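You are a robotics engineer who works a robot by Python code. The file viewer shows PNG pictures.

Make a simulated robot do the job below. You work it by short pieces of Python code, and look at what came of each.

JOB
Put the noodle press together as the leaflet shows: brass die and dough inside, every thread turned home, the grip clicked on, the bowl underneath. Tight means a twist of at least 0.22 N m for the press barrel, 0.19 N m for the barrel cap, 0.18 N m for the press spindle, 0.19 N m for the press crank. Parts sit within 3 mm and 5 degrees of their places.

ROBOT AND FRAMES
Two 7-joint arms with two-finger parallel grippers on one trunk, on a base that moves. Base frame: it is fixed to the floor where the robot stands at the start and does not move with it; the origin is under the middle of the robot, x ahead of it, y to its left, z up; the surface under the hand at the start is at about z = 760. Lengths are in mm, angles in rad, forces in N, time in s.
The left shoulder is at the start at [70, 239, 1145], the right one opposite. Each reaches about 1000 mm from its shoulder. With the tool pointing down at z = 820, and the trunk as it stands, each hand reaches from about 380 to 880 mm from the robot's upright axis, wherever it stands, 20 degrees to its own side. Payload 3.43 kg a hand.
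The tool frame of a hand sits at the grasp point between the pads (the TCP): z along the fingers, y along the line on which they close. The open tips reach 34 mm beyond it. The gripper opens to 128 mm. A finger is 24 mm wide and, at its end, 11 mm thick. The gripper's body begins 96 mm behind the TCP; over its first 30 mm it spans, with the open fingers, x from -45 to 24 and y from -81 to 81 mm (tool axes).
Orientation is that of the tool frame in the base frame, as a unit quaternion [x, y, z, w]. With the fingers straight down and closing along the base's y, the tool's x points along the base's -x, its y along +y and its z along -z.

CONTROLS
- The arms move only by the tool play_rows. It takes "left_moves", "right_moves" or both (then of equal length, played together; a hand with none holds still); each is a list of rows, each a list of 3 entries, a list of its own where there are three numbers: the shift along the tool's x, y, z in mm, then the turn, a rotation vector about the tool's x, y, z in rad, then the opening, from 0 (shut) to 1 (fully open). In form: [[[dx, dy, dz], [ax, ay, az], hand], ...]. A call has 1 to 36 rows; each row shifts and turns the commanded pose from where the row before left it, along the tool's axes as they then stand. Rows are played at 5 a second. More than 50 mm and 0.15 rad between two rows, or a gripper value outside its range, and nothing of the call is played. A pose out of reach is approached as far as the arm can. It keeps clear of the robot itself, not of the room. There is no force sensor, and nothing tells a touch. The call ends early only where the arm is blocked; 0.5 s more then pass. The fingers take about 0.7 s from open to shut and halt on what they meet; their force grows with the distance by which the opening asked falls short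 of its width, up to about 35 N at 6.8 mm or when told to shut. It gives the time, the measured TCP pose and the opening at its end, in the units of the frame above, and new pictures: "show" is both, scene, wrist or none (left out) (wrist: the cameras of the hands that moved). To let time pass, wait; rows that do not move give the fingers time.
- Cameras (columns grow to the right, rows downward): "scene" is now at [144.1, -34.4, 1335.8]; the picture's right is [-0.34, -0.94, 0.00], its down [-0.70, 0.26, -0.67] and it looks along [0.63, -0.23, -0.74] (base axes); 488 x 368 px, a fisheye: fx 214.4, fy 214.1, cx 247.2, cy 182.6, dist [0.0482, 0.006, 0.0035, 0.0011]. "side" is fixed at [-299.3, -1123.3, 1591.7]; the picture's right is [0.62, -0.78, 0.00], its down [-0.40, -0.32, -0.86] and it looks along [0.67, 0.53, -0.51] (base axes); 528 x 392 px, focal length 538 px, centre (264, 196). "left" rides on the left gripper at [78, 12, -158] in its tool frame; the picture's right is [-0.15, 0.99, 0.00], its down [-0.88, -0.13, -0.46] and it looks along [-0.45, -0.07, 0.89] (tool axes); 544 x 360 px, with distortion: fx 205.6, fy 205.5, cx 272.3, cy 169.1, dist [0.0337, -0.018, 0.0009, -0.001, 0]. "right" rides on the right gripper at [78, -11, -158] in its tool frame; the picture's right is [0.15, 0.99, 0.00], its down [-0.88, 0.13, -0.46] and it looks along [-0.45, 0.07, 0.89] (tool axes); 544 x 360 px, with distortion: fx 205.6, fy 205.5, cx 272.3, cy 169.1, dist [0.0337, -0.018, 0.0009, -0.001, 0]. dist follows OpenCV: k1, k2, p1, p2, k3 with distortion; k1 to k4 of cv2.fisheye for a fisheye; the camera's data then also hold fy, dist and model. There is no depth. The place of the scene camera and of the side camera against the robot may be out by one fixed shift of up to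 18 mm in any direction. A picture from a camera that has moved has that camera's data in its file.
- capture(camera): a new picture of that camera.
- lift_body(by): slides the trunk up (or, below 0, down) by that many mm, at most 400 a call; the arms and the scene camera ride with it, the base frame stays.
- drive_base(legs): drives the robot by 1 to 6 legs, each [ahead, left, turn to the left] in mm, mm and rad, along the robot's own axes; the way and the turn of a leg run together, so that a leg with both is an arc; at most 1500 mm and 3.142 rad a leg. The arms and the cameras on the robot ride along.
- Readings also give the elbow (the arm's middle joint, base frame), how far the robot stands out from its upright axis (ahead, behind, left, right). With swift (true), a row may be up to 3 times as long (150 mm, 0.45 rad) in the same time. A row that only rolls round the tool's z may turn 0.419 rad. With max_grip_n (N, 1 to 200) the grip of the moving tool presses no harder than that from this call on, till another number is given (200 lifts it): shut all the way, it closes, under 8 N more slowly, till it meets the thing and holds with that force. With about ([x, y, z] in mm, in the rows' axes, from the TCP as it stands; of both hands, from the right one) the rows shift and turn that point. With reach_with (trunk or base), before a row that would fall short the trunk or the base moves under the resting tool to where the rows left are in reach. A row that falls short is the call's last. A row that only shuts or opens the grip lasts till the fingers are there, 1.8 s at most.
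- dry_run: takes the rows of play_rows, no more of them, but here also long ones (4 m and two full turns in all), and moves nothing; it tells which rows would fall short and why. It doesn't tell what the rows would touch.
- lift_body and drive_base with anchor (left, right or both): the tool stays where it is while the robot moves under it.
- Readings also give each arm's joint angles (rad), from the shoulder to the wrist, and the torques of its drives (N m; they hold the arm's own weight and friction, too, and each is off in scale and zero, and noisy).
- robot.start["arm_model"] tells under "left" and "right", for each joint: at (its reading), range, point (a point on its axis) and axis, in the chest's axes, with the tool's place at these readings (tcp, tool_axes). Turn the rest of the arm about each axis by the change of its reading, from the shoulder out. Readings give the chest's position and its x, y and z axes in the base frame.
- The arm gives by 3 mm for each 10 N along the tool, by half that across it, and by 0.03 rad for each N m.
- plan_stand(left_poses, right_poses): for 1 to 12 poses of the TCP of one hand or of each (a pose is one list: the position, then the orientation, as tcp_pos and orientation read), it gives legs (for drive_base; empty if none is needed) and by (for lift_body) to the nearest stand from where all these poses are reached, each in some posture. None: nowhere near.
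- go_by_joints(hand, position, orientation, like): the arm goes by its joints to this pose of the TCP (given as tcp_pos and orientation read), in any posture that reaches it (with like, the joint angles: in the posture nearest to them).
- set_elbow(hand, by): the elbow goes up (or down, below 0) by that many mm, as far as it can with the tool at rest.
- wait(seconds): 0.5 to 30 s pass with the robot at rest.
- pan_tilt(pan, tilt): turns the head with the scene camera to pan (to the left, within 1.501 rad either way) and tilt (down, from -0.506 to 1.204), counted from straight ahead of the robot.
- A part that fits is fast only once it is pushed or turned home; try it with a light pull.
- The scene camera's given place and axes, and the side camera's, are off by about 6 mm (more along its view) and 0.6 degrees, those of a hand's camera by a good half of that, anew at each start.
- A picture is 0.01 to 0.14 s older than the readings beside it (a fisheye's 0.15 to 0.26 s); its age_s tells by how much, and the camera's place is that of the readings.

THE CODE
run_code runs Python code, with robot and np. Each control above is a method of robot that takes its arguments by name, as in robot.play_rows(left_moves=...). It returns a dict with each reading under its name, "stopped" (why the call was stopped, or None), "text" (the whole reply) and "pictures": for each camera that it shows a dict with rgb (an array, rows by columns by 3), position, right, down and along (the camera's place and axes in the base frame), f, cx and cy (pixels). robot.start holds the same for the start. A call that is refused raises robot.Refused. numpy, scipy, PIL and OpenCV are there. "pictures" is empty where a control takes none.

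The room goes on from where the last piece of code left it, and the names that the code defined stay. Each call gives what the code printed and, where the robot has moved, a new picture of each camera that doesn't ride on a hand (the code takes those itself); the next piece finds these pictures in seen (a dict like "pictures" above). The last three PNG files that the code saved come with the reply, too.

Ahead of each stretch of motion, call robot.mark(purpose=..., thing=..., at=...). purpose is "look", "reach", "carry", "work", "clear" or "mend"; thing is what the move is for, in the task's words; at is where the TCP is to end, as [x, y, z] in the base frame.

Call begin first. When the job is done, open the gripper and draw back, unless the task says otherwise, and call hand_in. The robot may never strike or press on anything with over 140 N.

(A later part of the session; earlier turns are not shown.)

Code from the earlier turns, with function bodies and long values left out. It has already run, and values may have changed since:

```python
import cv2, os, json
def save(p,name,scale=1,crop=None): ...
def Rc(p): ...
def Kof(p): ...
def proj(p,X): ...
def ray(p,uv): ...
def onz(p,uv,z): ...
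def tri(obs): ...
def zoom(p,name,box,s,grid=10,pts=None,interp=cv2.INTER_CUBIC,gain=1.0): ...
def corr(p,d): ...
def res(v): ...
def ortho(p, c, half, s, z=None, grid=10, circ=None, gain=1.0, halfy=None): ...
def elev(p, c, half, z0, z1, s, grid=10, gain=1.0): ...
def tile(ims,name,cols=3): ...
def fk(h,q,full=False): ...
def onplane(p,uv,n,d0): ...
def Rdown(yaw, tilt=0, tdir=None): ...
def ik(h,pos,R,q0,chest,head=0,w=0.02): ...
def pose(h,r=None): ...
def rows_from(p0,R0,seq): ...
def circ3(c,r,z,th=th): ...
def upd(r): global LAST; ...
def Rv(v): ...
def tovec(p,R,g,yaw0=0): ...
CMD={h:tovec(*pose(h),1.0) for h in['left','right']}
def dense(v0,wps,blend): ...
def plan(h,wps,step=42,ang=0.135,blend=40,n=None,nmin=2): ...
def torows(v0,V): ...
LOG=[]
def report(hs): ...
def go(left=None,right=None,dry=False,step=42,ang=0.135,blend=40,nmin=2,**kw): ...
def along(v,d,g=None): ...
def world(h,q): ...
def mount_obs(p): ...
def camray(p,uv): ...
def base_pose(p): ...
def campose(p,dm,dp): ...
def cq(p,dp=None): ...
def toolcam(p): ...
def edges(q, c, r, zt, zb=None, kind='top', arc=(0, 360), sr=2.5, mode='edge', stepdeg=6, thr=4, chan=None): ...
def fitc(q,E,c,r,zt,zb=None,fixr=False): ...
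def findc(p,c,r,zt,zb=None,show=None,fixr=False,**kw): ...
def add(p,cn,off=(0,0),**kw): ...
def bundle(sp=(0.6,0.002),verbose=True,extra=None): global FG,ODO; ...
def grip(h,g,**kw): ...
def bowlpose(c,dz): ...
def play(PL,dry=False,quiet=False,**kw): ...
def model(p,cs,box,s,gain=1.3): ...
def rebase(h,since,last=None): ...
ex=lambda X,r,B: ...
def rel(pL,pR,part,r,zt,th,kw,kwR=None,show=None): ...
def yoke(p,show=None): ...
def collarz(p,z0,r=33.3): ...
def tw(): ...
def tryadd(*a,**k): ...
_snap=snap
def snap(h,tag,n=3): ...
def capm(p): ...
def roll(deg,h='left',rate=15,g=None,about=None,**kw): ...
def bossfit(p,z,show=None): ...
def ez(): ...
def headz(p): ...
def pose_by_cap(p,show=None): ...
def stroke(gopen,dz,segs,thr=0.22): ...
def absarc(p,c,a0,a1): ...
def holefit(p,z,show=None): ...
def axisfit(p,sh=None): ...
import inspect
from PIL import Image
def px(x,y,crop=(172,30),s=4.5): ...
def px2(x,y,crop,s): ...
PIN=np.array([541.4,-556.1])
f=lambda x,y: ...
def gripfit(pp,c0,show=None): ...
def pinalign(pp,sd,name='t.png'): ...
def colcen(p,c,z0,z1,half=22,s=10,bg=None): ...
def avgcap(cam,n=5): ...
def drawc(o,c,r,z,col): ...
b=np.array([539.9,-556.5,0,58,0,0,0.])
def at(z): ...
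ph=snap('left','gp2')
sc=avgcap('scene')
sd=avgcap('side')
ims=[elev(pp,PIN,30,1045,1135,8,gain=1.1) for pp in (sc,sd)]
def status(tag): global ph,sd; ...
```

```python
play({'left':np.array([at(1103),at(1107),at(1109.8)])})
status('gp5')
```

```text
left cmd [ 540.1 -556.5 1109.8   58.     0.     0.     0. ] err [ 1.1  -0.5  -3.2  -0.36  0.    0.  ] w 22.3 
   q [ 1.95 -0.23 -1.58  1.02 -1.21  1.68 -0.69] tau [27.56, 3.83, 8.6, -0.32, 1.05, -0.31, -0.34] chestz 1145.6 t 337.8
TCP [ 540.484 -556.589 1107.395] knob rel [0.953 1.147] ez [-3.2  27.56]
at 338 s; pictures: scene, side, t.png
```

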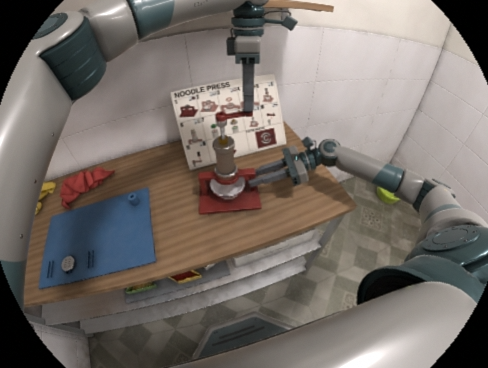

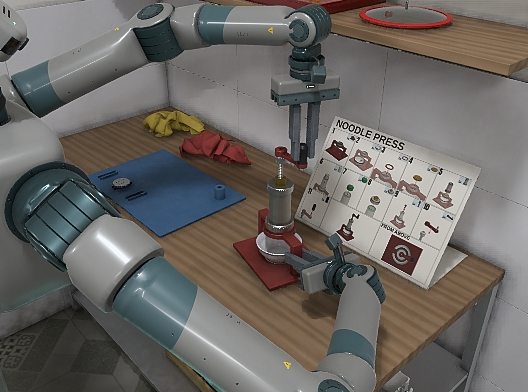

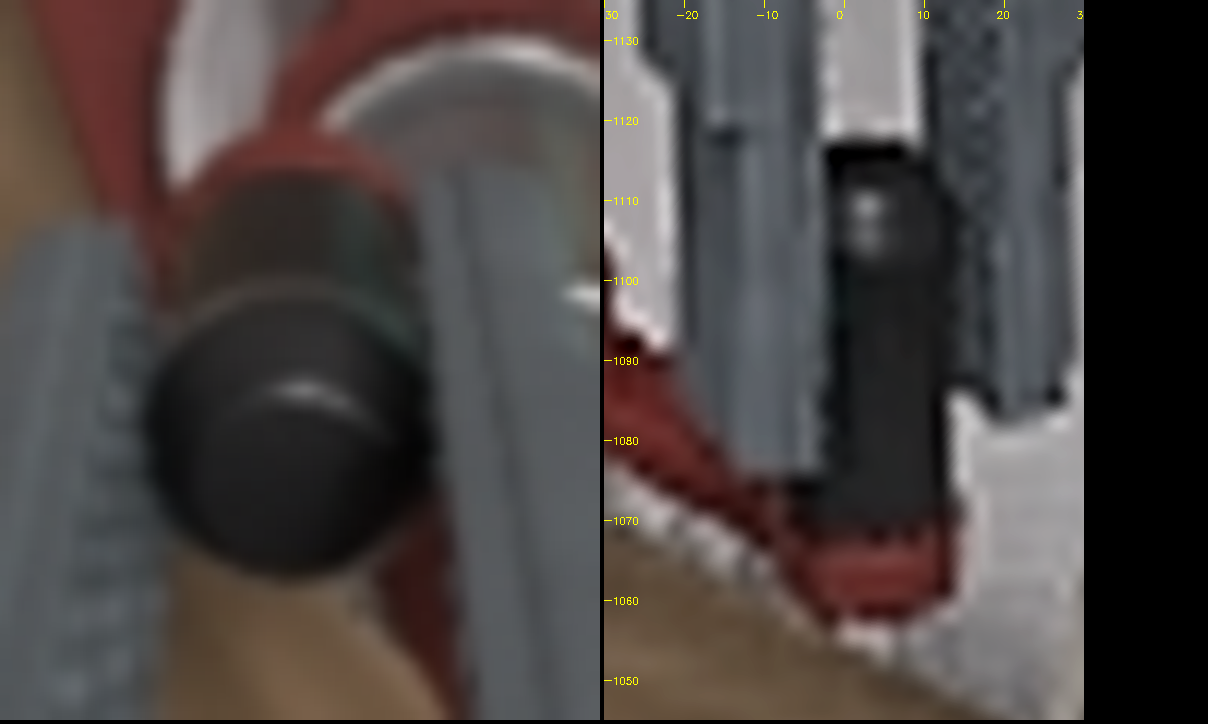

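```python
ph5=ph; sd5=sd
play({'left':np.array([at(1111.0)])})
status('gp6')
d=np.abs(sd['rgb'].astype(int)-sd5['rgb'].astype(int))[138:172,292:314].max(2); print(d.max(), d.mean())
d=np.abs(ph['rgb'].astype(int)-ph5['rgb'].astype(int))[125:185,247:297].max(2); print(d.max(), d.mean())
```

```text
left cmd [ 540.1 -556.5 1111.    58.     0.     0.     0. ] err [ 0.5  -1.8   0.1  -0.36  0.05  0.16] w 22.3 
   q [ 1.96 -0.23 -1.58  1.01 -1.21  1.69 -0.7 ] tau [25.62, 4.14, 7.76, -1.08, 0.53, -0.38, -0.5] chestz 1146.0 t 338.3
TCP [ 540.678 -557.304 1111.765] knob rel [0.951 1.302] ez [ 0.1  25.62]
158 9.704545454545455
63 8.462666666666667
at 338 s; pictures: scene, side, t.png
```

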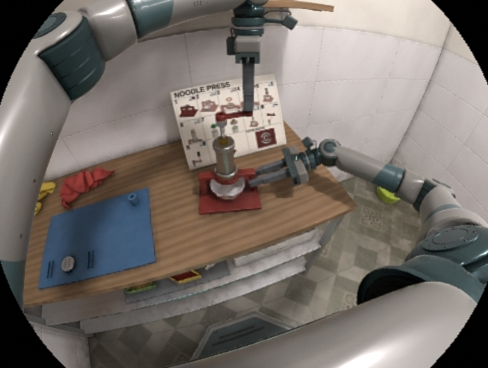

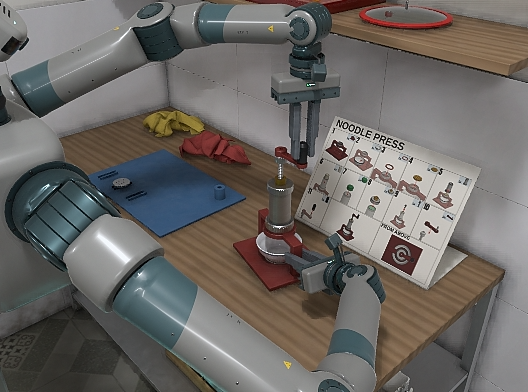

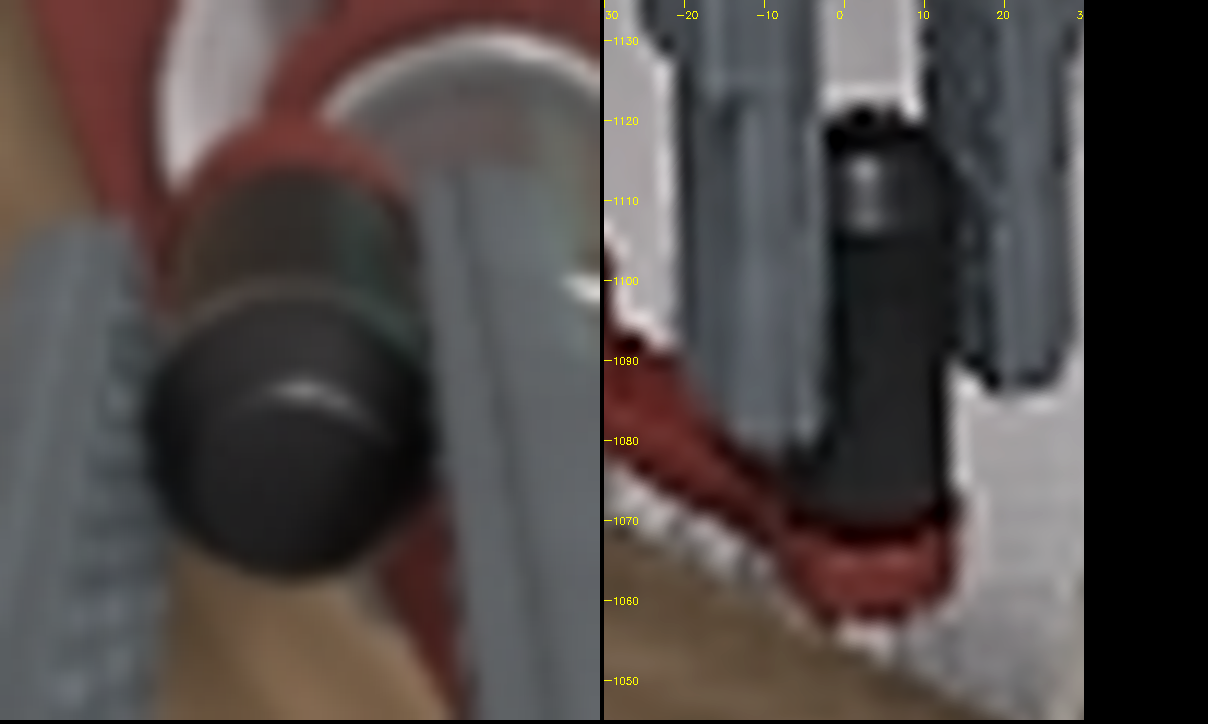

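```python
robot.mark(purpose='mend',thing='grip',at=[541,-556,1107])
play({'left':np.array([at(1118),at(1130),at(1138)])})
ph=snap('left','gp7'); sc=avgcap('scene'); sd=avgcap('side')
pinalign(ph,sd,'x.png')
ims=[elev(pp,PIN,30,1045,1135,8,gain=1.1) for pp in (sc,sd)]
tile(ims,'t.png',2)
```

```text
left cmd [ 540.1 -556.5 1138.    58.     0.     0.     0. ] err [ 0.3   0.   -0.5  -0.36  0.    0.  ] w 22.3 
   q [ 1.99 -0.24 -1.56  0.96 -1.19  1.72 -0.72] tau [25.55, 4.98, 6.14, -2.19, 0.21, -0.17, -0.35] chestz 1146.0 t 339.5
TCP [ 539.624 -555.969 1137.935] foot [ 540.392 -555.005   10.7  ] knob [ 540.644 -554.624   11.9  ] boss [ 539.137 -557.119   10.844]
at 340 s; pictures: scene, side, x.png, t.png
```

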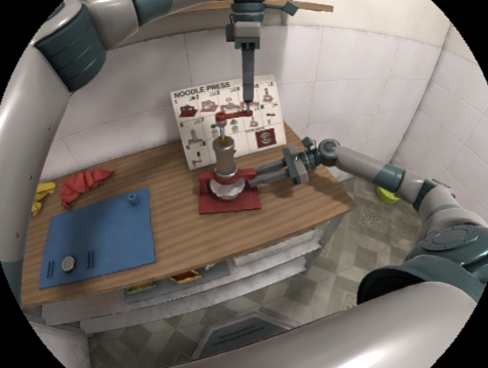

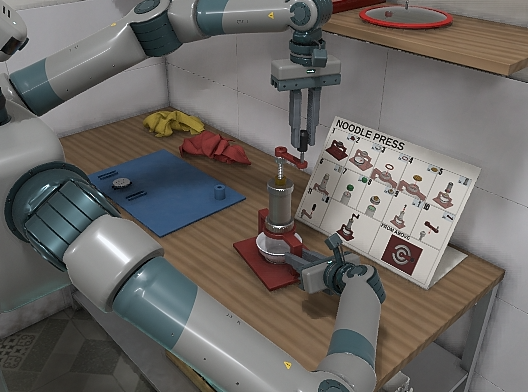

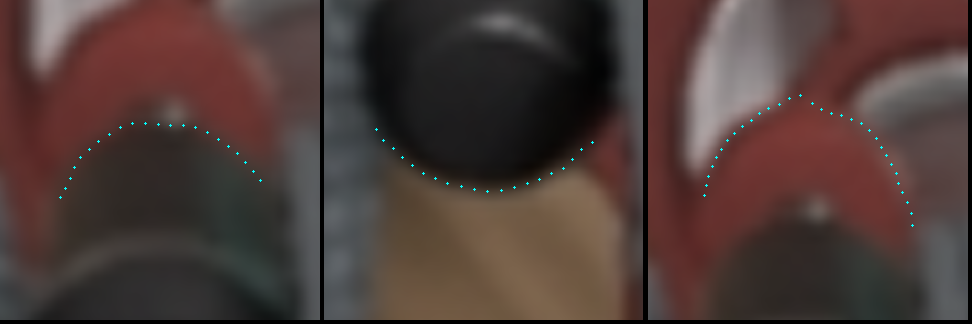

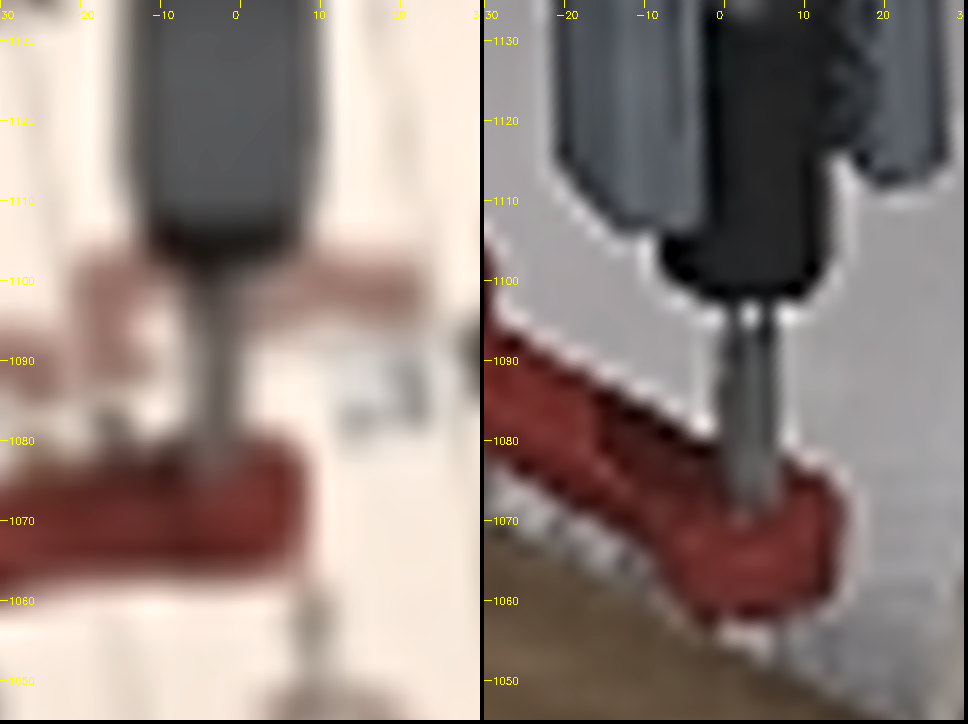

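```python
b[:2]=[540.2,-556.7]
play({'left':np.array([at(1135.5),at(1132.5),at(1129),at(1124)])})
if ez()[0]<3:
    play({'left':np.array([at(1119),at(1114),at(1110),at(1107),at(1104),at(1101),at(1098.5)])})
status('gp8')
```

```text
left cmd [ 540.2 -556.7 1124.    58.     0.     0.     0. ] err [ 1.9   0.7  -1.5  -0.36  0.    0.  ] w 22.3 
   q [ 1.97 -0.24 -1.56  0.99 -1.2   1.7  -0.71] tau [25.94, 5.11, 5.87, -1.19, 0.21, -0.26, -0.38] chestz 1146.0 t 341.3
left cmd [ 540.2 -556.7 1098.5   58.     0.     0.     0. ] err [ 1.    0.7   9.1  -0.26  0.21 -0.15] w 22.3 
   q [ 1.95 -0.22 -1.57  1.03 -1.22  1.68 -0.69] tau [16.6, 2.87, 0.98, 1.41, 0.65, 1.09, -0.32] chestz 1146.4 t 343.0
TCP [ 541.53  -555.866 1107.513] knob rel [1.03  1.153] ez [ 9.1 16.6]
at 343 s; pictures: scene, side, t.png
```

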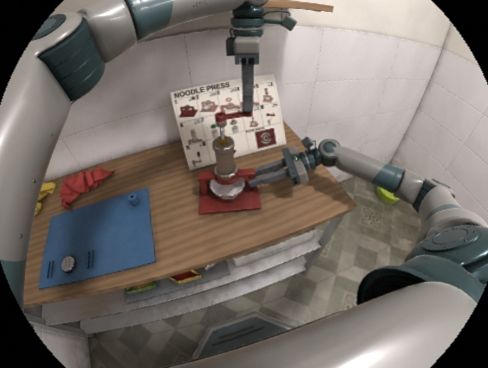

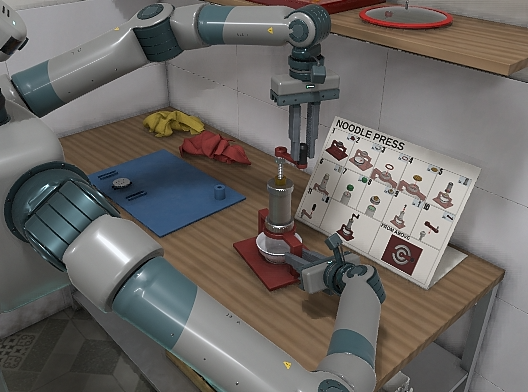

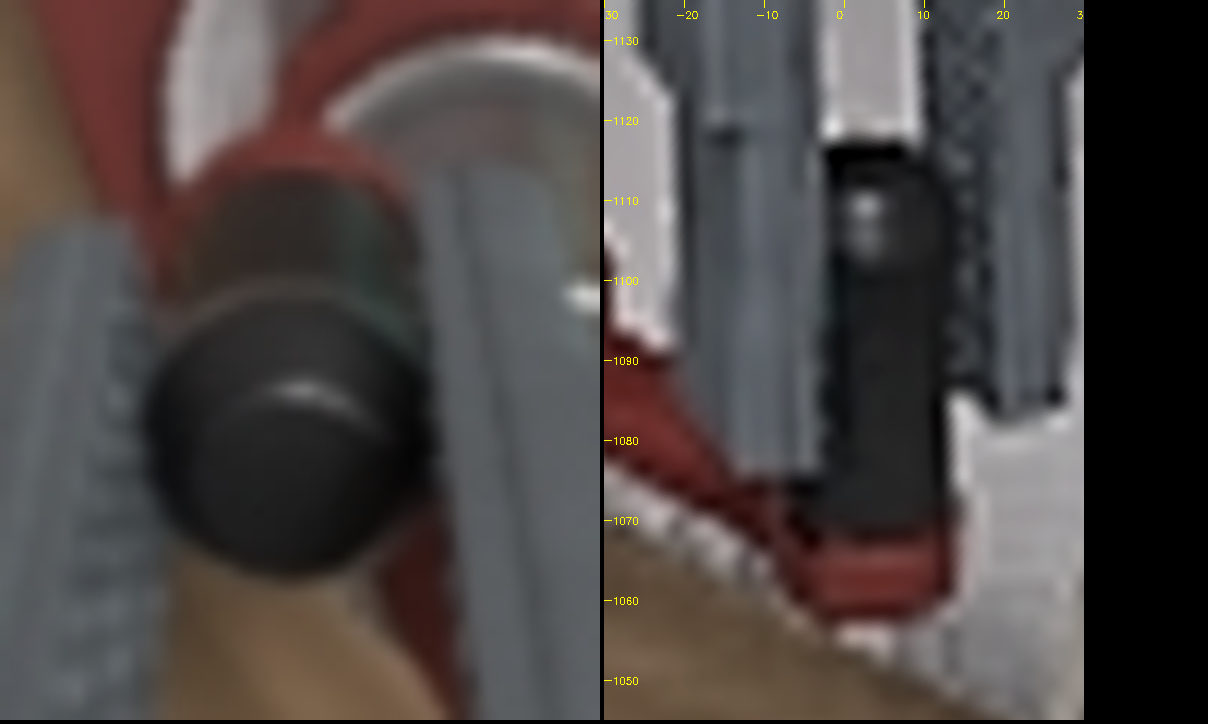

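```python
ph8=ph; sd8=sd
play({'left':np.array([at(1103),at(1107),at(1108.6),at(1109.4)])})
status('gp9')
def shift(a,b,box):
    x0,y0,x1,y1=box
    A=cv2.cvtColor(a['rgb'],cv2.COLOR_RGB2GRAY).astype(np.float32); B=cv2.cvtColor(b['rgb'],cv2.COLOR_RGB2GRAY).astype(np.float32)
    W=np.array([[1,0,x0],[0,1,y0]],np.float32)
    cc,W=cv2.findTransformECC(A[y0:y1,x0:x1],B,W,cv2.MOTION_TRANSLATION,(3,100,1e-6),None,3)
    return np.round([W[0,2]-x0,W[1,2]-y0],2)
print('side px shift of hand vs pressed',shift(sd8,sd,(285,110,322,152)),' first seat',shift(sd5,sd,(285,110,322,152)))
print('hand cam shift of the barrel cap',shift(ph8,ph,(262,118,292,138)))
```

```text
left cmd [ 540.2 -556.7 1109.4   58.     0.     0.     0. ] err [ 1.5   0.7  -1.5  -0.36  0.06 -0.1 ] w 22.3 
   q [ 1.95 -0.23 -1.57  1.02 -1.21  1.68 -0.69] tau [29.47, 5.67, 7.96, -1.41, 0.14, -0.07, -0.33] chestz 1145.4 t 344.0
TCP [ 541.479 -555.285 1108.324] knob rel [0.875 1.258] ez [-1.5  29.47]
side px shift of hand vs pressed [ 0.12 -0.17]  first seat [-0.01 -0.17]
hand cam shift of the barrel cap [-0.07 -0.09]
at 344 s; pictures: scene, side, t.png
```

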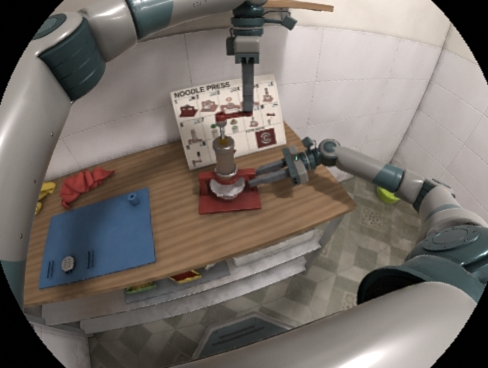

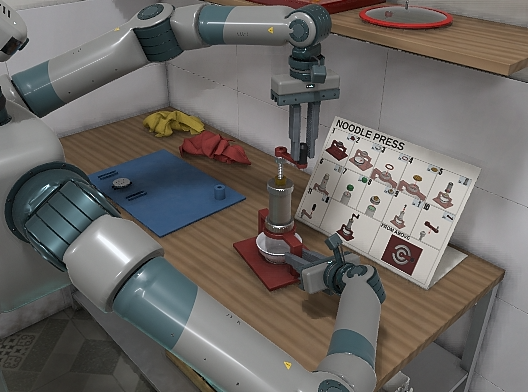

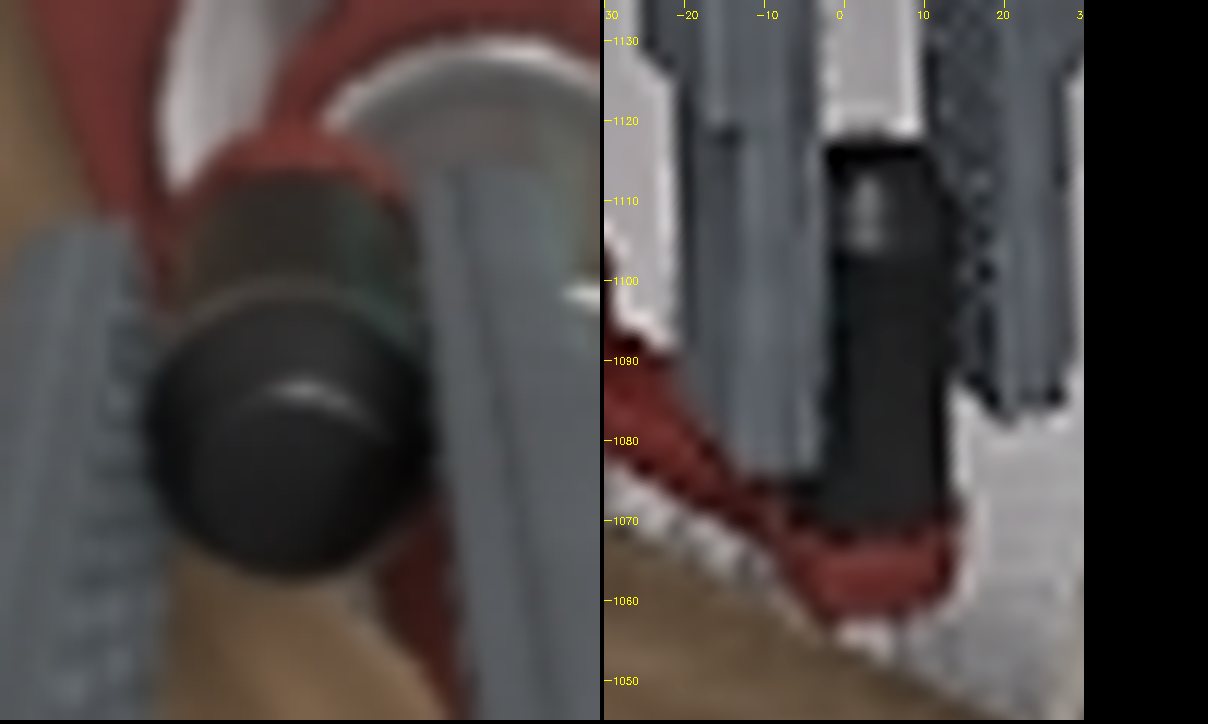

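```python
r=robot.wait(seconds=0.5); upd(r); report(['left'])
sd9=avgcap('side',6)
print('hand',shift(sd8,sd9,(285,110,322,135)),'grip',shift(sd8,sd9,(299,139,307,152)),'crank',shift(sd8,sd9,(272,143,296,162)),'boss',shift(sd8,sd9,(295,158,312,172)))
```

```text
left cmd [ 540.2 -556.7 1109.4   58.     0.     0.     0. ] err [ 0.8  -1.4  -0.2  -0.36 -0.06  0.1 ] w 22.3 
   q [ 1.95 -0.23 -1.57  1.02 -1.21  1.69 -0.7 ] tau [25.58, 4.4, 5.8, -0.71, 0.05, -0.35, -0.33] chestz 1145.7 t 344.5
hand [ 0.16 -0.8 ] grip [ 0.08 -1.61] crank [ 0.06 -0.14] boss [-0.07 -0.7 ]
at 344 s; pictures: scene, side
```

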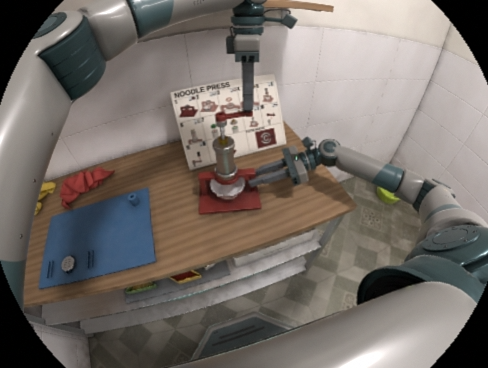

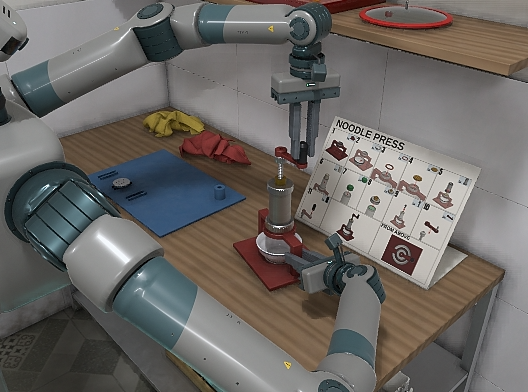

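```python
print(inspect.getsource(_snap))
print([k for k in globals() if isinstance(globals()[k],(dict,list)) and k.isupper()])
for l in [x for x in LOG if x[0]=='left'][-16:]:
    print(np.round(l[1][:3],1),np.round(np.array(l[2][:3])-l[1][:3],1),np.round(l[4],1))
```

```text
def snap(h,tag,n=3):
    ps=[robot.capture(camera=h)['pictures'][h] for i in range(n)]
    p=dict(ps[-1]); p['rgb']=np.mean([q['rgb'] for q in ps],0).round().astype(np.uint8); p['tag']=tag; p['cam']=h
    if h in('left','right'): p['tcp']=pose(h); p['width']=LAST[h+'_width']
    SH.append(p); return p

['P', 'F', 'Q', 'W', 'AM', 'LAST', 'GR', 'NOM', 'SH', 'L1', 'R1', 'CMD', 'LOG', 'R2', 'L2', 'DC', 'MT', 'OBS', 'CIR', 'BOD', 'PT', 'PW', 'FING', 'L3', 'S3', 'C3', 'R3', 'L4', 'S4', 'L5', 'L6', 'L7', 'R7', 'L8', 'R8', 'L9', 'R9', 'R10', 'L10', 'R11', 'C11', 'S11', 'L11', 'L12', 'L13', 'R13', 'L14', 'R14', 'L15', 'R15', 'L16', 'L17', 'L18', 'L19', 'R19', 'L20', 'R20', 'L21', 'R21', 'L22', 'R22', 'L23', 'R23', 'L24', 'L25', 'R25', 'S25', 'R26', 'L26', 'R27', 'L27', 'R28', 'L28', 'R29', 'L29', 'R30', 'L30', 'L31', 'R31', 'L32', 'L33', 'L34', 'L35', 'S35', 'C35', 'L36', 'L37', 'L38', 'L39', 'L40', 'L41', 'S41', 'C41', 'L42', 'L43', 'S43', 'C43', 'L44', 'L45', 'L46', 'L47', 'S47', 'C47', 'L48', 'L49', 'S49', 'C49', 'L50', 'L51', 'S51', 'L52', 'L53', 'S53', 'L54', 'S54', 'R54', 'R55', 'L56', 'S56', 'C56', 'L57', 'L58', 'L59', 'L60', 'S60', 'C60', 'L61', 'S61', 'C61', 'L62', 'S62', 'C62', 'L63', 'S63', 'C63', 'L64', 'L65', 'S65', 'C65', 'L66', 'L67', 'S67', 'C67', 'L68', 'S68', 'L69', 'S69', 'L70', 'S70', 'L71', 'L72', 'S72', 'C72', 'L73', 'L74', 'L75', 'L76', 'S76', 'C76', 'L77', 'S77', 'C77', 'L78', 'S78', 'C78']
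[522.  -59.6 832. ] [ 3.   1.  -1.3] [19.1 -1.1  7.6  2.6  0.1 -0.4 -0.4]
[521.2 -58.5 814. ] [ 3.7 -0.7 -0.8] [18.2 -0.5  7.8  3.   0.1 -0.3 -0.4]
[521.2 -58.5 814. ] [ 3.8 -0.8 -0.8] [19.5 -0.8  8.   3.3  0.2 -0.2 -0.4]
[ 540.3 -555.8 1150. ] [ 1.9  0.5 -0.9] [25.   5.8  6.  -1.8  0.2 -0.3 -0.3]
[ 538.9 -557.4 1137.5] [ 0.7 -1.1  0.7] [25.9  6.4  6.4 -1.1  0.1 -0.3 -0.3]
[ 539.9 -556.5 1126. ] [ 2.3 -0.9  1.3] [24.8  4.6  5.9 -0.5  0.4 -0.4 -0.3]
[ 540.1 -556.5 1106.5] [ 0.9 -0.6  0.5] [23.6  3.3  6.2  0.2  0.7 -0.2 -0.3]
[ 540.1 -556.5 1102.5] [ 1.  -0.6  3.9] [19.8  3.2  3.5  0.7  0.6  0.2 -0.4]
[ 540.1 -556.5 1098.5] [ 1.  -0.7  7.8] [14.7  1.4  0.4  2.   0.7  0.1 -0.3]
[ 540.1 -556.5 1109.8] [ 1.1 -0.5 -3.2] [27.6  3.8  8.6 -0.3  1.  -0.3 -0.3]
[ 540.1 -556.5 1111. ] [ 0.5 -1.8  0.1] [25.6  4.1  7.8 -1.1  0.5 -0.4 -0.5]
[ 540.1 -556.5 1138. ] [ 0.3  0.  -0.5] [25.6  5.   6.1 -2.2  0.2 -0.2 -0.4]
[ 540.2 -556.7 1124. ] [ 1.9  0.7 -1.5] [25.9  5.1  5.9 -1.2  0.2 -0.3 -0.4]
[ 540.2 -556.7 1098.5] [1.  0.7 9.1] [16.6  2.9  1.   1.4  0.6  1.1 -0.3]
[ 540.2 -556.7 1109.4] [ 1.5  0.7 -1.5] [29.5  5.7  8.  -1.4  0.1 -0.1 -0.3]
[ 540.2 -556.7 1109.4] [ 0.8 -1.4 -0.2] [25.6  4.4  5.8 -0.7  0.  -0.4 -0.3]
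at 344 s; pictures: none, as the robot has not moved
```

```python
def hz(tag):
    global ph,sd
    ph=snap('left',tag); sd=avgcap('side',5); T=ph['bp'][0]
    s1=shift(sd8,sd,(274,82,340,106)); s2=shift(sd8,sd,(285,110,322,135)); s3=shift(sd8,sd,(272,143,292,162))
    k=shift(ph8,ph,(262,150,280,176))
    REC.append((tag,CMD['left'][2],ph,sd))
    print('   >>',tag,'cmd',CMD['left'][2],'TCPz %.1f'%T[2],'body dz %.2f fingers dz %.2f hub dz %.2f'%(-2.3*s1[1],-2.3*s2[1],-2.3*s3[1]),'knob in hand px',k,'J1',ez()[1])
REC=[]
hz('freed')
for nm,s in (('first pull',sd5),):
    print(nm,-2.3*shift(sd8,s,(274,82,340,106))[1])
robot.mark(purpose='mend',thing='grip',at=[541,-556,1106])
play({'left':np.array([at(1118),at(1130),at(1138),at(1138)])})
play({'left':np.array([at(1135.5),at(1132.5),at(1129),at(1124)])})
if ez()[0]<3:
    play({'left':np.array([at(1118),at(1113),at(1110)])}); hz('a')
    play({'left':np.array([at(1107)])}); hz('b')
    play({'left':np.array([at(1104)])}); hz('c')
    play({'left':np.array([at(1101),at(1099)])}); hz('d')
```

```text
>> freed cmd 1109.4 TCPz 1110.2 body dz 4.28 fingers dz 1.82 hub dz 0.23 knob in hand px [ 0.27 -0.04] J1 25.58
first pull 0.161
left cmd [ 540.2 -556.7 1138.    58.     0.     0.     0. ] err [ 1.1  -1.1   1.7  -0.36 -0.06  0.1 ] w 22.3 
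   q [ 1.99 -0.25 -1.55  0.96 -1.19  1.73 -0.73] tau [25.27, 5.22, 6.71, -1.23, 0.28, -0.17, -0.41] chestz 1145.7 t 345.5
left cmd [ 540.2 -556.7 1124.    58.     0.     0.     0. ] err [ 0.6   0.    0.   -0.36 -0.16  0.05] w 22.3 
   q [ 1.97 -0.24 -1.56  0.99 -1.2   1.71 -0.71] tau [25.76, 6.42, 6.22, -0.44, 0.15, -0.38, -0.29] chestz 1145.7 t 346.9
left cmd [ 540.2 -556.7 1110.    58.     0.     0.     0. ] err [ 2.   -0.4   1.3  -0.36 -0.16  0.05] w 22.3 
   q [ 1.95 -0.23 -1.57  1.02 -1.22  1.69 -0.7 ] tau [26.02, 5.51, 5.48, -1.17, 0.11, -0.21, -0.35] chestz 1145.7 t 347.9
   >> a cmd 1110.0 TCPz 1111.1 body dz 4.39 fingers dz 2.62 hub dz 0.25 knob in hand px [ 0.17 -0.01] J1 26.02
left cmd [ 540.2 -556.7 1107.    58.     0.     0.     0. ] err [ 1.5   0.8   0.6  -0.36  0.    0.  ] w 22.3 
   q [ 1.95 -0.23 -1.57  1.02 -1.22  1.68 -0.69] tau [24.12, 4.41, 5.55, -0.69, 0.33, -0.16, -0.29] chestz 1145.7 t 348.7
   >> b cmd 1107.0 TCPz 1108.3 body dz 1.31 fingers dz 0.41 hub dz 0.23 knob in hand px [0.02 0.08] J1 24.12
left cmd [ 540.2 -556.7 1104.    58.     0.     0.     0. ] err [ 1.2  -0.4   2.4  -0.36  0.16 -0.05] w 22.3 
   q [ 1.94 -0.23 -1.57  1.03 -1.22  1.68 -0.69] tau [22.2, 3.39, 4.5, -0.25, 0.46, 0.16, -0.41] chestz 1145.8 t 349.2
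   >> c cmd 1104.0 TCPz 1107.0 body dz 0.30 fingers dz -0.34 hub dz 0.21 knob in hand px [0.04 0.02] J1 22.2
left cmd [ 540.2 -556.7 1099.    58.     0.     0.     0. ] err [ 1.2  -0.5   7.4  -0.36  0.16 -0.05] w 22.3 
   q [ 1.94 -0.23 -1.57  1.02 -1.22  1.68 -0.69] tau [17.81, 2.48, 1.93, 0.7, 0.37, 0.33, -0.39] chestz 1146.2 t 349.8
   >> d cmd 1099.0 TCPz 1107.0 body dz 0.16 fingers dz -0.34 hub dz 0.14 knob in hand px [0.   0.02] J1 17.81
at 350 s; pictures: scene, side
```

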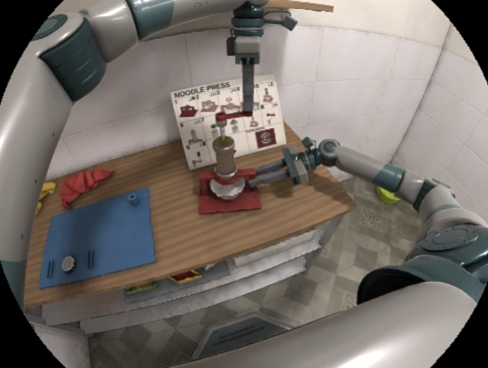

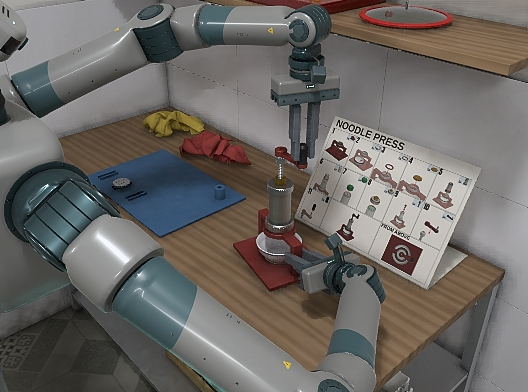

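```python
play({'left':np.array([at(1097),at(1096)])}); hz('e')
play({'left':np.array([at(1093.5)])}); hz('f')
a=np.array(Image.fromarray(ph['rgb']).crop((247,125,297,185)).resize((600,720),Image.BICUBIC))
tile([a,elev(sd,PIN,30,1045,1135,8,gain=1.1)],'t.png',2)
```

```text
left cmd [ 540.2 -556.7 1096.    58.     0.     0.     0. ] err [ 1.   -0.5  10.3  -0.36  0.21 -0.15] w 22.3 
   q [ 1.94 -0.23 -1.57  1.02 -1.22  1.68 -0.69] tau [13.67, 1.15, 0.02, 2.51, 0.83, 0.66, -0.23] chestz 1146.2 t 350.5
   >> e cmd 1096.0 TCPz 1106.9 body dz -0.05 fingers dz -0.41 hub dz 0.05 knob in hand px [-0.04 -0.01] J1 13.67
left cmd [ 540.2 -556.7 1093.5   58.     0.     0.     0. ] err [ 1.   -0.5  12.7  -0.36  0.27 -0.25] w 22.3 
   q [ 1.94 -0.23 -1.57  1.02 -1.22  1.68 -0.69] tau [10.88, -0.4, -1.57, 2.78, 0.54, 0.59, -0.34] chestz 1147.3 t 350.9
   >> f cmd 1093.5 TCPz 1107.4 body dz -0.05 fingers dz -0.51 hub dz 0.05 knob in hand px [-0.01  0.04] J1 10.88
at 351 s; pictures: scene, side, t.png
```

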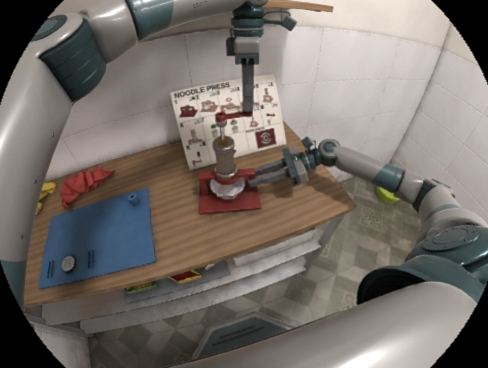

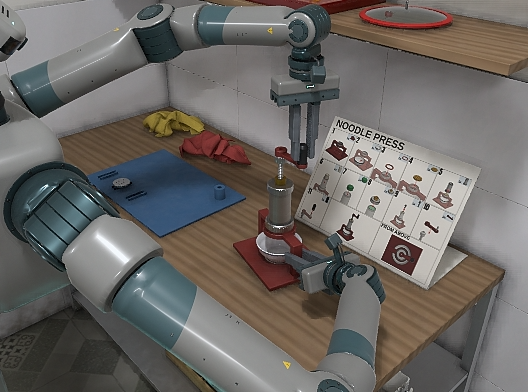

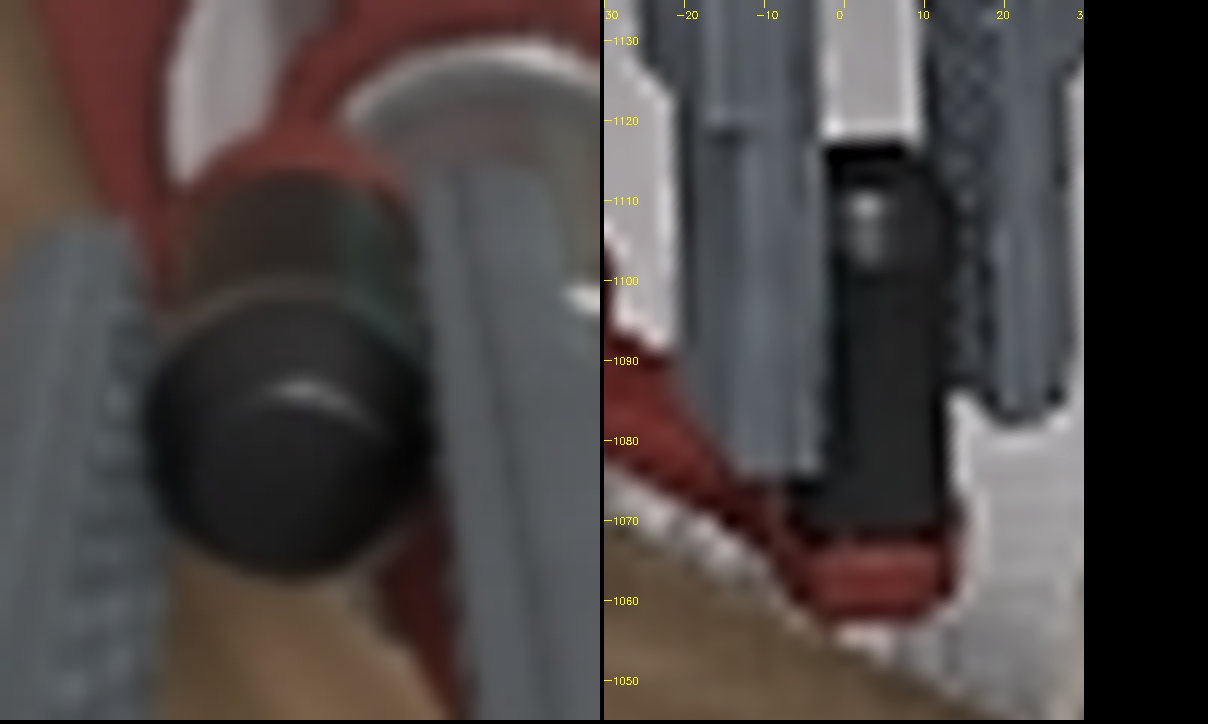

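```python
robot.mark(purpose='work',thing='grip',at=[541,-556,1107])
play({'left':np.array([at(1098),at(1103),at(1106),at(1107.2),at(1107.2),at(1107.2),at(1107.2)])}); hz('pull')
r=robot.wait(seconds=0.6); upd(r); report(['left']); hz('pull2')
```

```text
left cmd [ 540.2 -556.7 1107.2   58.     0.     0.     0. ] err [ 1.5  -0.4  -0.7  -0.26  0.06 -0.1 ] w 22.3 
   q [ 1.94 -0.23 -1.57  1.03 -1.22  1.68 -0.69] tau [26.15, 4.88, 6.52, -1.22, 0.18, -0.01, -0.35] chestz 1145.3 t 352.3
   >> pull cmd 1107.2 TCPz 1107.1 body dz 0.34 fingers dz -0.25 hub dz 0.30 knob in hand px [0.12 0.1 ] J1 26.15
left cmd [ 540.2 -556.7 1107.2   58.     0.     0.     0. ] err [ 1.5  -0.4  -0.7  -0.26  0.16 -0.05] w 22.3 
   q [ 1.94 -0.23 -1.57  1.03 -1.22  1.68 -0.69] tau [25.39, 4.6, 6.47, -1.61, 0.14, -0.08, -0.41] chestz 1145.4 t 352.9
   >> pull2 cmd 1107.2 TCPz 1107.1 body dz 0.39 fingers dz -0.46 hub dz 0.37 knob in hand px [0.1  0.05] J1 25.39
at 353 s; pictures: scene, side
```

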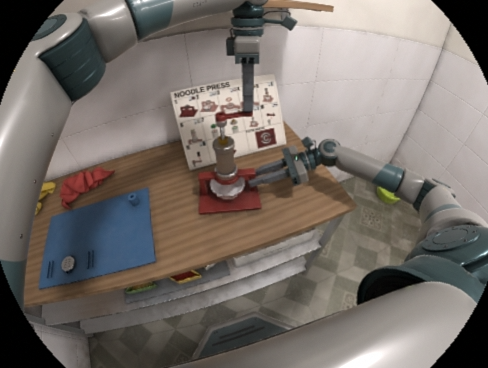

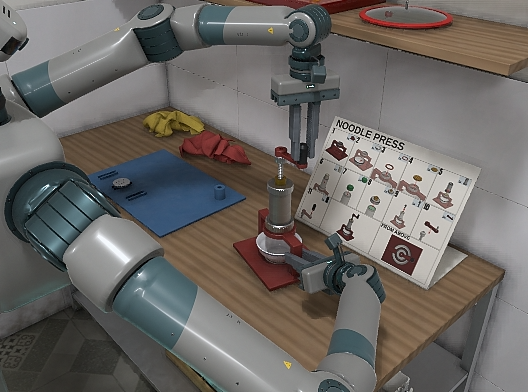

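```python
play({'left':np.array([at(1108.4)]*5)}); hz('pull3')
r=robot.wait(seconds=0.6); upd(r); report(['left']); hz('pull4')
```

```text
left cmd [ 540.2 -556.7 1108.4   58.     0.     0.     0. ] err [ 1.5  -0.4  -1.8  -0.26  0.16 -0.05] w 22.3 
   q [ 1.94 -0.23 -1.57  1.03 -1.22  1.68 -0.69] tau [27.09, 5.25, 7.43, -1.91, 0.06, -0.02, -0.37] chestz 1145.4 t 354.0
   >> pull3 cmd 1108.4 TCPz 1107.2 body dz 0.51 fingers dz -0.28 hub dz 0.39 knob in hand px [0.11 0.05] J1 27.09
left cmd [ 540.2 -556.7 1108.4   58.     0.     0.     0. ] err [ 1.5  -0.4  -1.8  -0.26  0.16 -0.05] w 22.3 
   q [ 1.94 -0.23 -1.57  1.03 -1.22  1.68 -0.69] tau [27.92, 4.95, 7.21, -1.34, 0.05, -0.18, -0.25] chestz 1145.4 t 354.6
   >> pull4 cmd 1108.4 TCPz 1107.2 body dz 0.37 fingers dz -0.23 hub dz 0.39 knob in hand px [0.08 0.03] J1 27.92
at 355 s; pictures: scene, side
```

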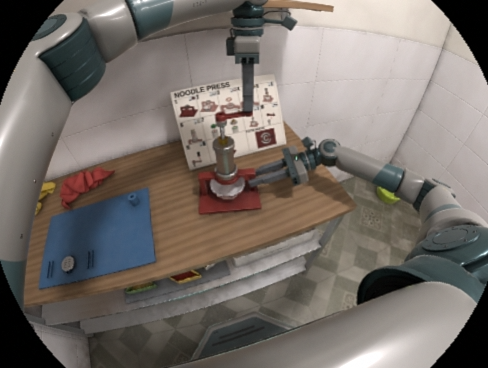

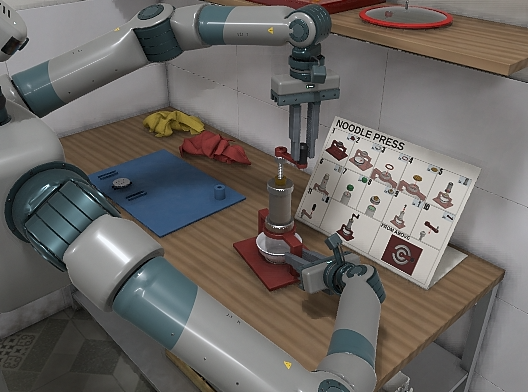

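```python
robot.mark(purpose='clear',thing='grip',at=[538,-550,1165])
v=at(1106.0); play({'left':np.array([v])})
grip('left',0.36)
go(left=[[539.5,-554,1165,58,0,0,0.36]])
pf=snap('left','final0'); sdf=avgcap('side',6); scf=avgcap('scene',6)
a=np.array(Image.fromarray(pf['rgb']).crop((232,95,332,205)).resize((600,660),Image.BICUBIC))
tile([a,elev(sdf,PIN,30,1045,1125,8,gain=1.1),elev(scf,PIN,30,1045,1125,8,gain=1.0)],'t.png',3)
```

```text
left cmd [ 540.2 -556.7 1106.    58.     0.     0.     0. ] err [ 1.5  -0.4   0.5  -0.26  0.16 -0.05] w 22.3 
   q [ 1.94 -0.23 -1.57  1.02 -1.22  1.68 -0.69] tau [24.94, 4.68, 4.85, -1.26, 0.15, -0.01, -0.43] chestz 1145.5 t 355.2
left cmd [ 540.2  -556.7  1106.     58.      0.      0.      0.36] err [ 1.6   0.4   0.5  -0.51  0.05  0.16] w 46.6 
   q [ 1.94 -0.23 -1.57  1.03 -1.22  1.68 -0.69] tau [25.25, 4.84, 6.42, -1.48, 0.26, -0.2, -0.31] chestz 1145.4 t 355.7
left cmd [ 539.5  -554.   1165.     58.      0.      0.      0.36] err [-0.1  -1.6  -0.8  -0.36 -0.1  -0.06] w 46.6 
   q [ 2.03 -0.26 -1.55  0.91 -1.16  1.76 -0.75] tau [25.32, 6.22, 6.09, -1.22, 0.18, -0.17, -0.32] chestz 1143.0 t 357.0
at 357 s; pictures: scene, side, t.png
```

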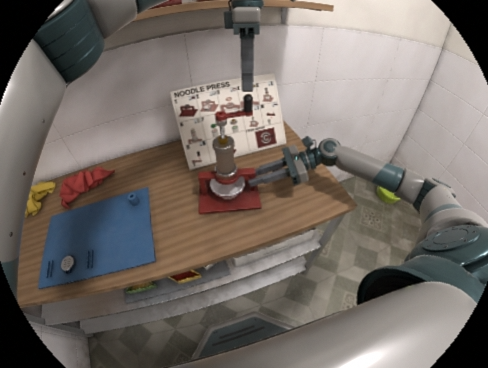

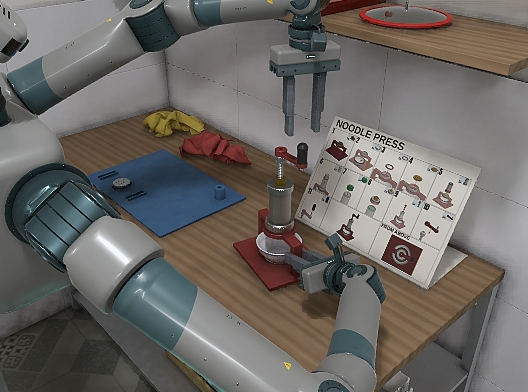

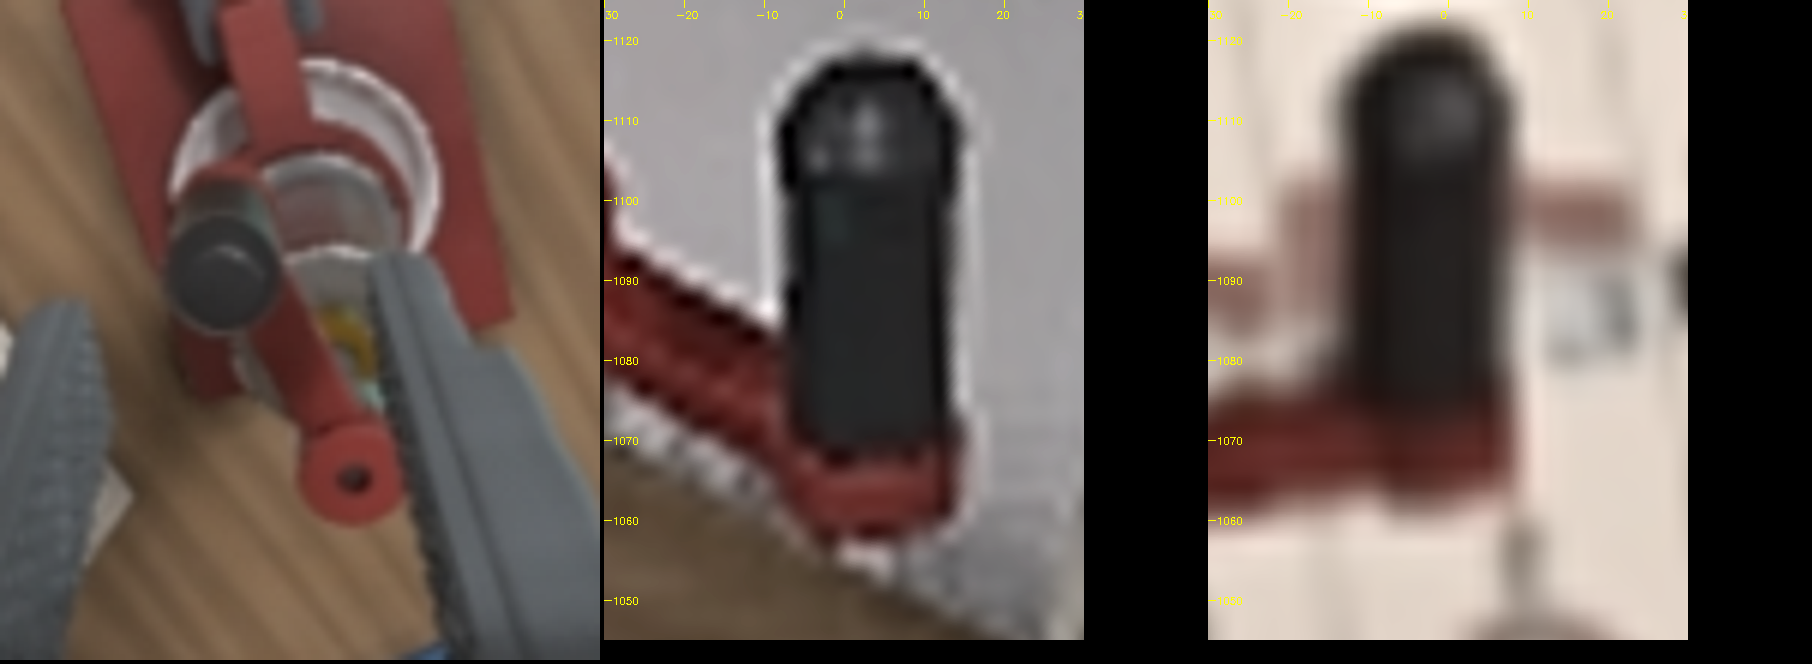

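```python
q=cq(pf); sh=[]
f=lambda x,y: px2(x,y,(232,95),6.0)
hub=onz(q,f(353,478),1066); kn=onz(q,f(222,273),1095)
E,vk,e=findc(pf,kn,11.9,1095,arc=(100,260),mode='edge',show=sh)
print(hub,kn,vk); d=vk[:2]-hub[:2]; print('crank dir',np.degrees(np.arctan2(d[1],d[0])),np.linalg.norm(d))
Rback=along(CMD['right'],[0,0,-95],0.35); print(Rback)
Lback=[480,-420,1185,58,0,0,0.36]
sv=CMD['right'].copy(); CMD['right'][6]=0.35
go(left=[Lback],right=[Rback],dry=True,step=30); CMD['right']=sv
pr=snap('right','fin'); save(pr,'r.png',2)
```

```text
[ 558.663 -489.657 1066.   ] [ 541.455 -557.049 1095.   ] [ 541.226 -557.477   12.113]
crank dir -104.41868498388206 70.02611207577013
[ 481.587 -661.794  866.121 -113.8     28.248   64.047    0.35 ]
7 rows every row is in reach
at 357 s; pictures: scene, side, r.png
```

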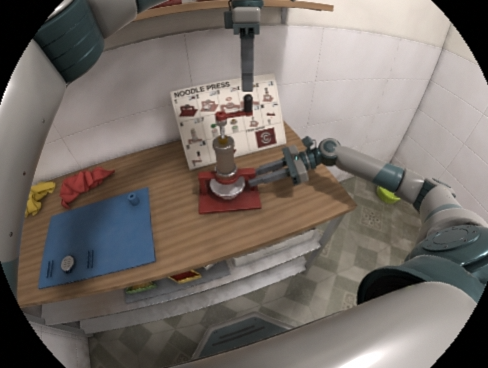

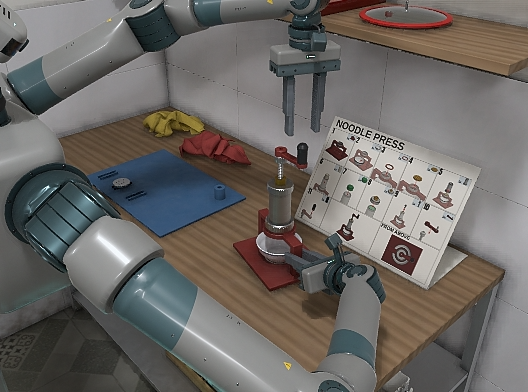

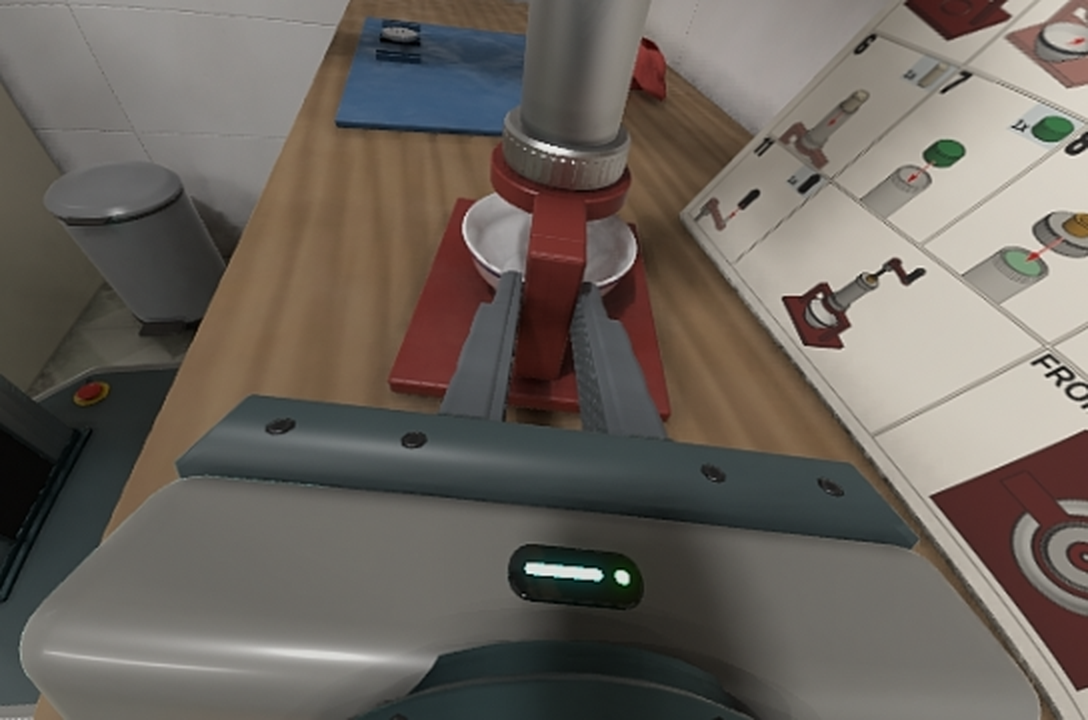

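```python
robot.mark(purpose='clear',thing='noodle press',at=[482,-662,866])
grip('right',0.38)
Rback[6]=0.38
go(left=[Lback],right=[Rback],step=30)
pr2=snap('right','fin2'); pl2=snap('left','fin2'); sdz=avgcap('side',6)
save(pr2,'r.png',2); save(pl2,'l.png',2)
Image.fromarray(sdz['rgb']).crop((215,125,345,300)).resize((780,1050),Image.BICUBIC).save('sd.png')
print('press shift in side px',shift(sdf,sdz,(262,140,312,230)),'bowl',shift(sdf,sdz,(240,232,280,270)))
```

```text
right cmd [ 517.61 -580.11  833.63 -113.8    28.25   64.05    0.38] err [-0.21  0.11  1.07 -0.33  0.36  0.  ] w 48.9 
   q [ 0.54  1.04 -0.78  1.8   2.23 -0.78  1.84] tau [14.45, 14.24, 8.55, 1.9, 0.55, 0.56, -0.16] chestz 1143.0 t 358.1
left cmd [ 480.   -420.   1185.     58.      0.      0.      0.36] err [ 0.6   0.   -0.3  -0.36  0.11 -0.2 ] w 46.6 
   q [ 2.09  0.11 -1.48  1.54 -1.06  1.71 -0.47] tau [23.59, 2.76, 7.44, -2.15, 0.27, -0.16, -0.3] chestz 1144.6 t 360.0
right cmd [ 481.59 -661.79  866.12 -113.8    28.25   64.05    0.38] err [-0.29  0.09 -0.22 -0.45  0.44  0.  ] w 48.9 
   q [ 0.44  1.2  -0.65  1.76  2.42 -0.92  1.7 ] tau [13.69, 18.66, 9.47, 0.47, 0.83, 0.25, -0.23] chestz 1144.6 t 360.0
press shift in side px [-0.16 -0.06] bowl [0.03 0.08]
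at 360 s; pictures: scene, side, r.png, l.png, sd.png
```

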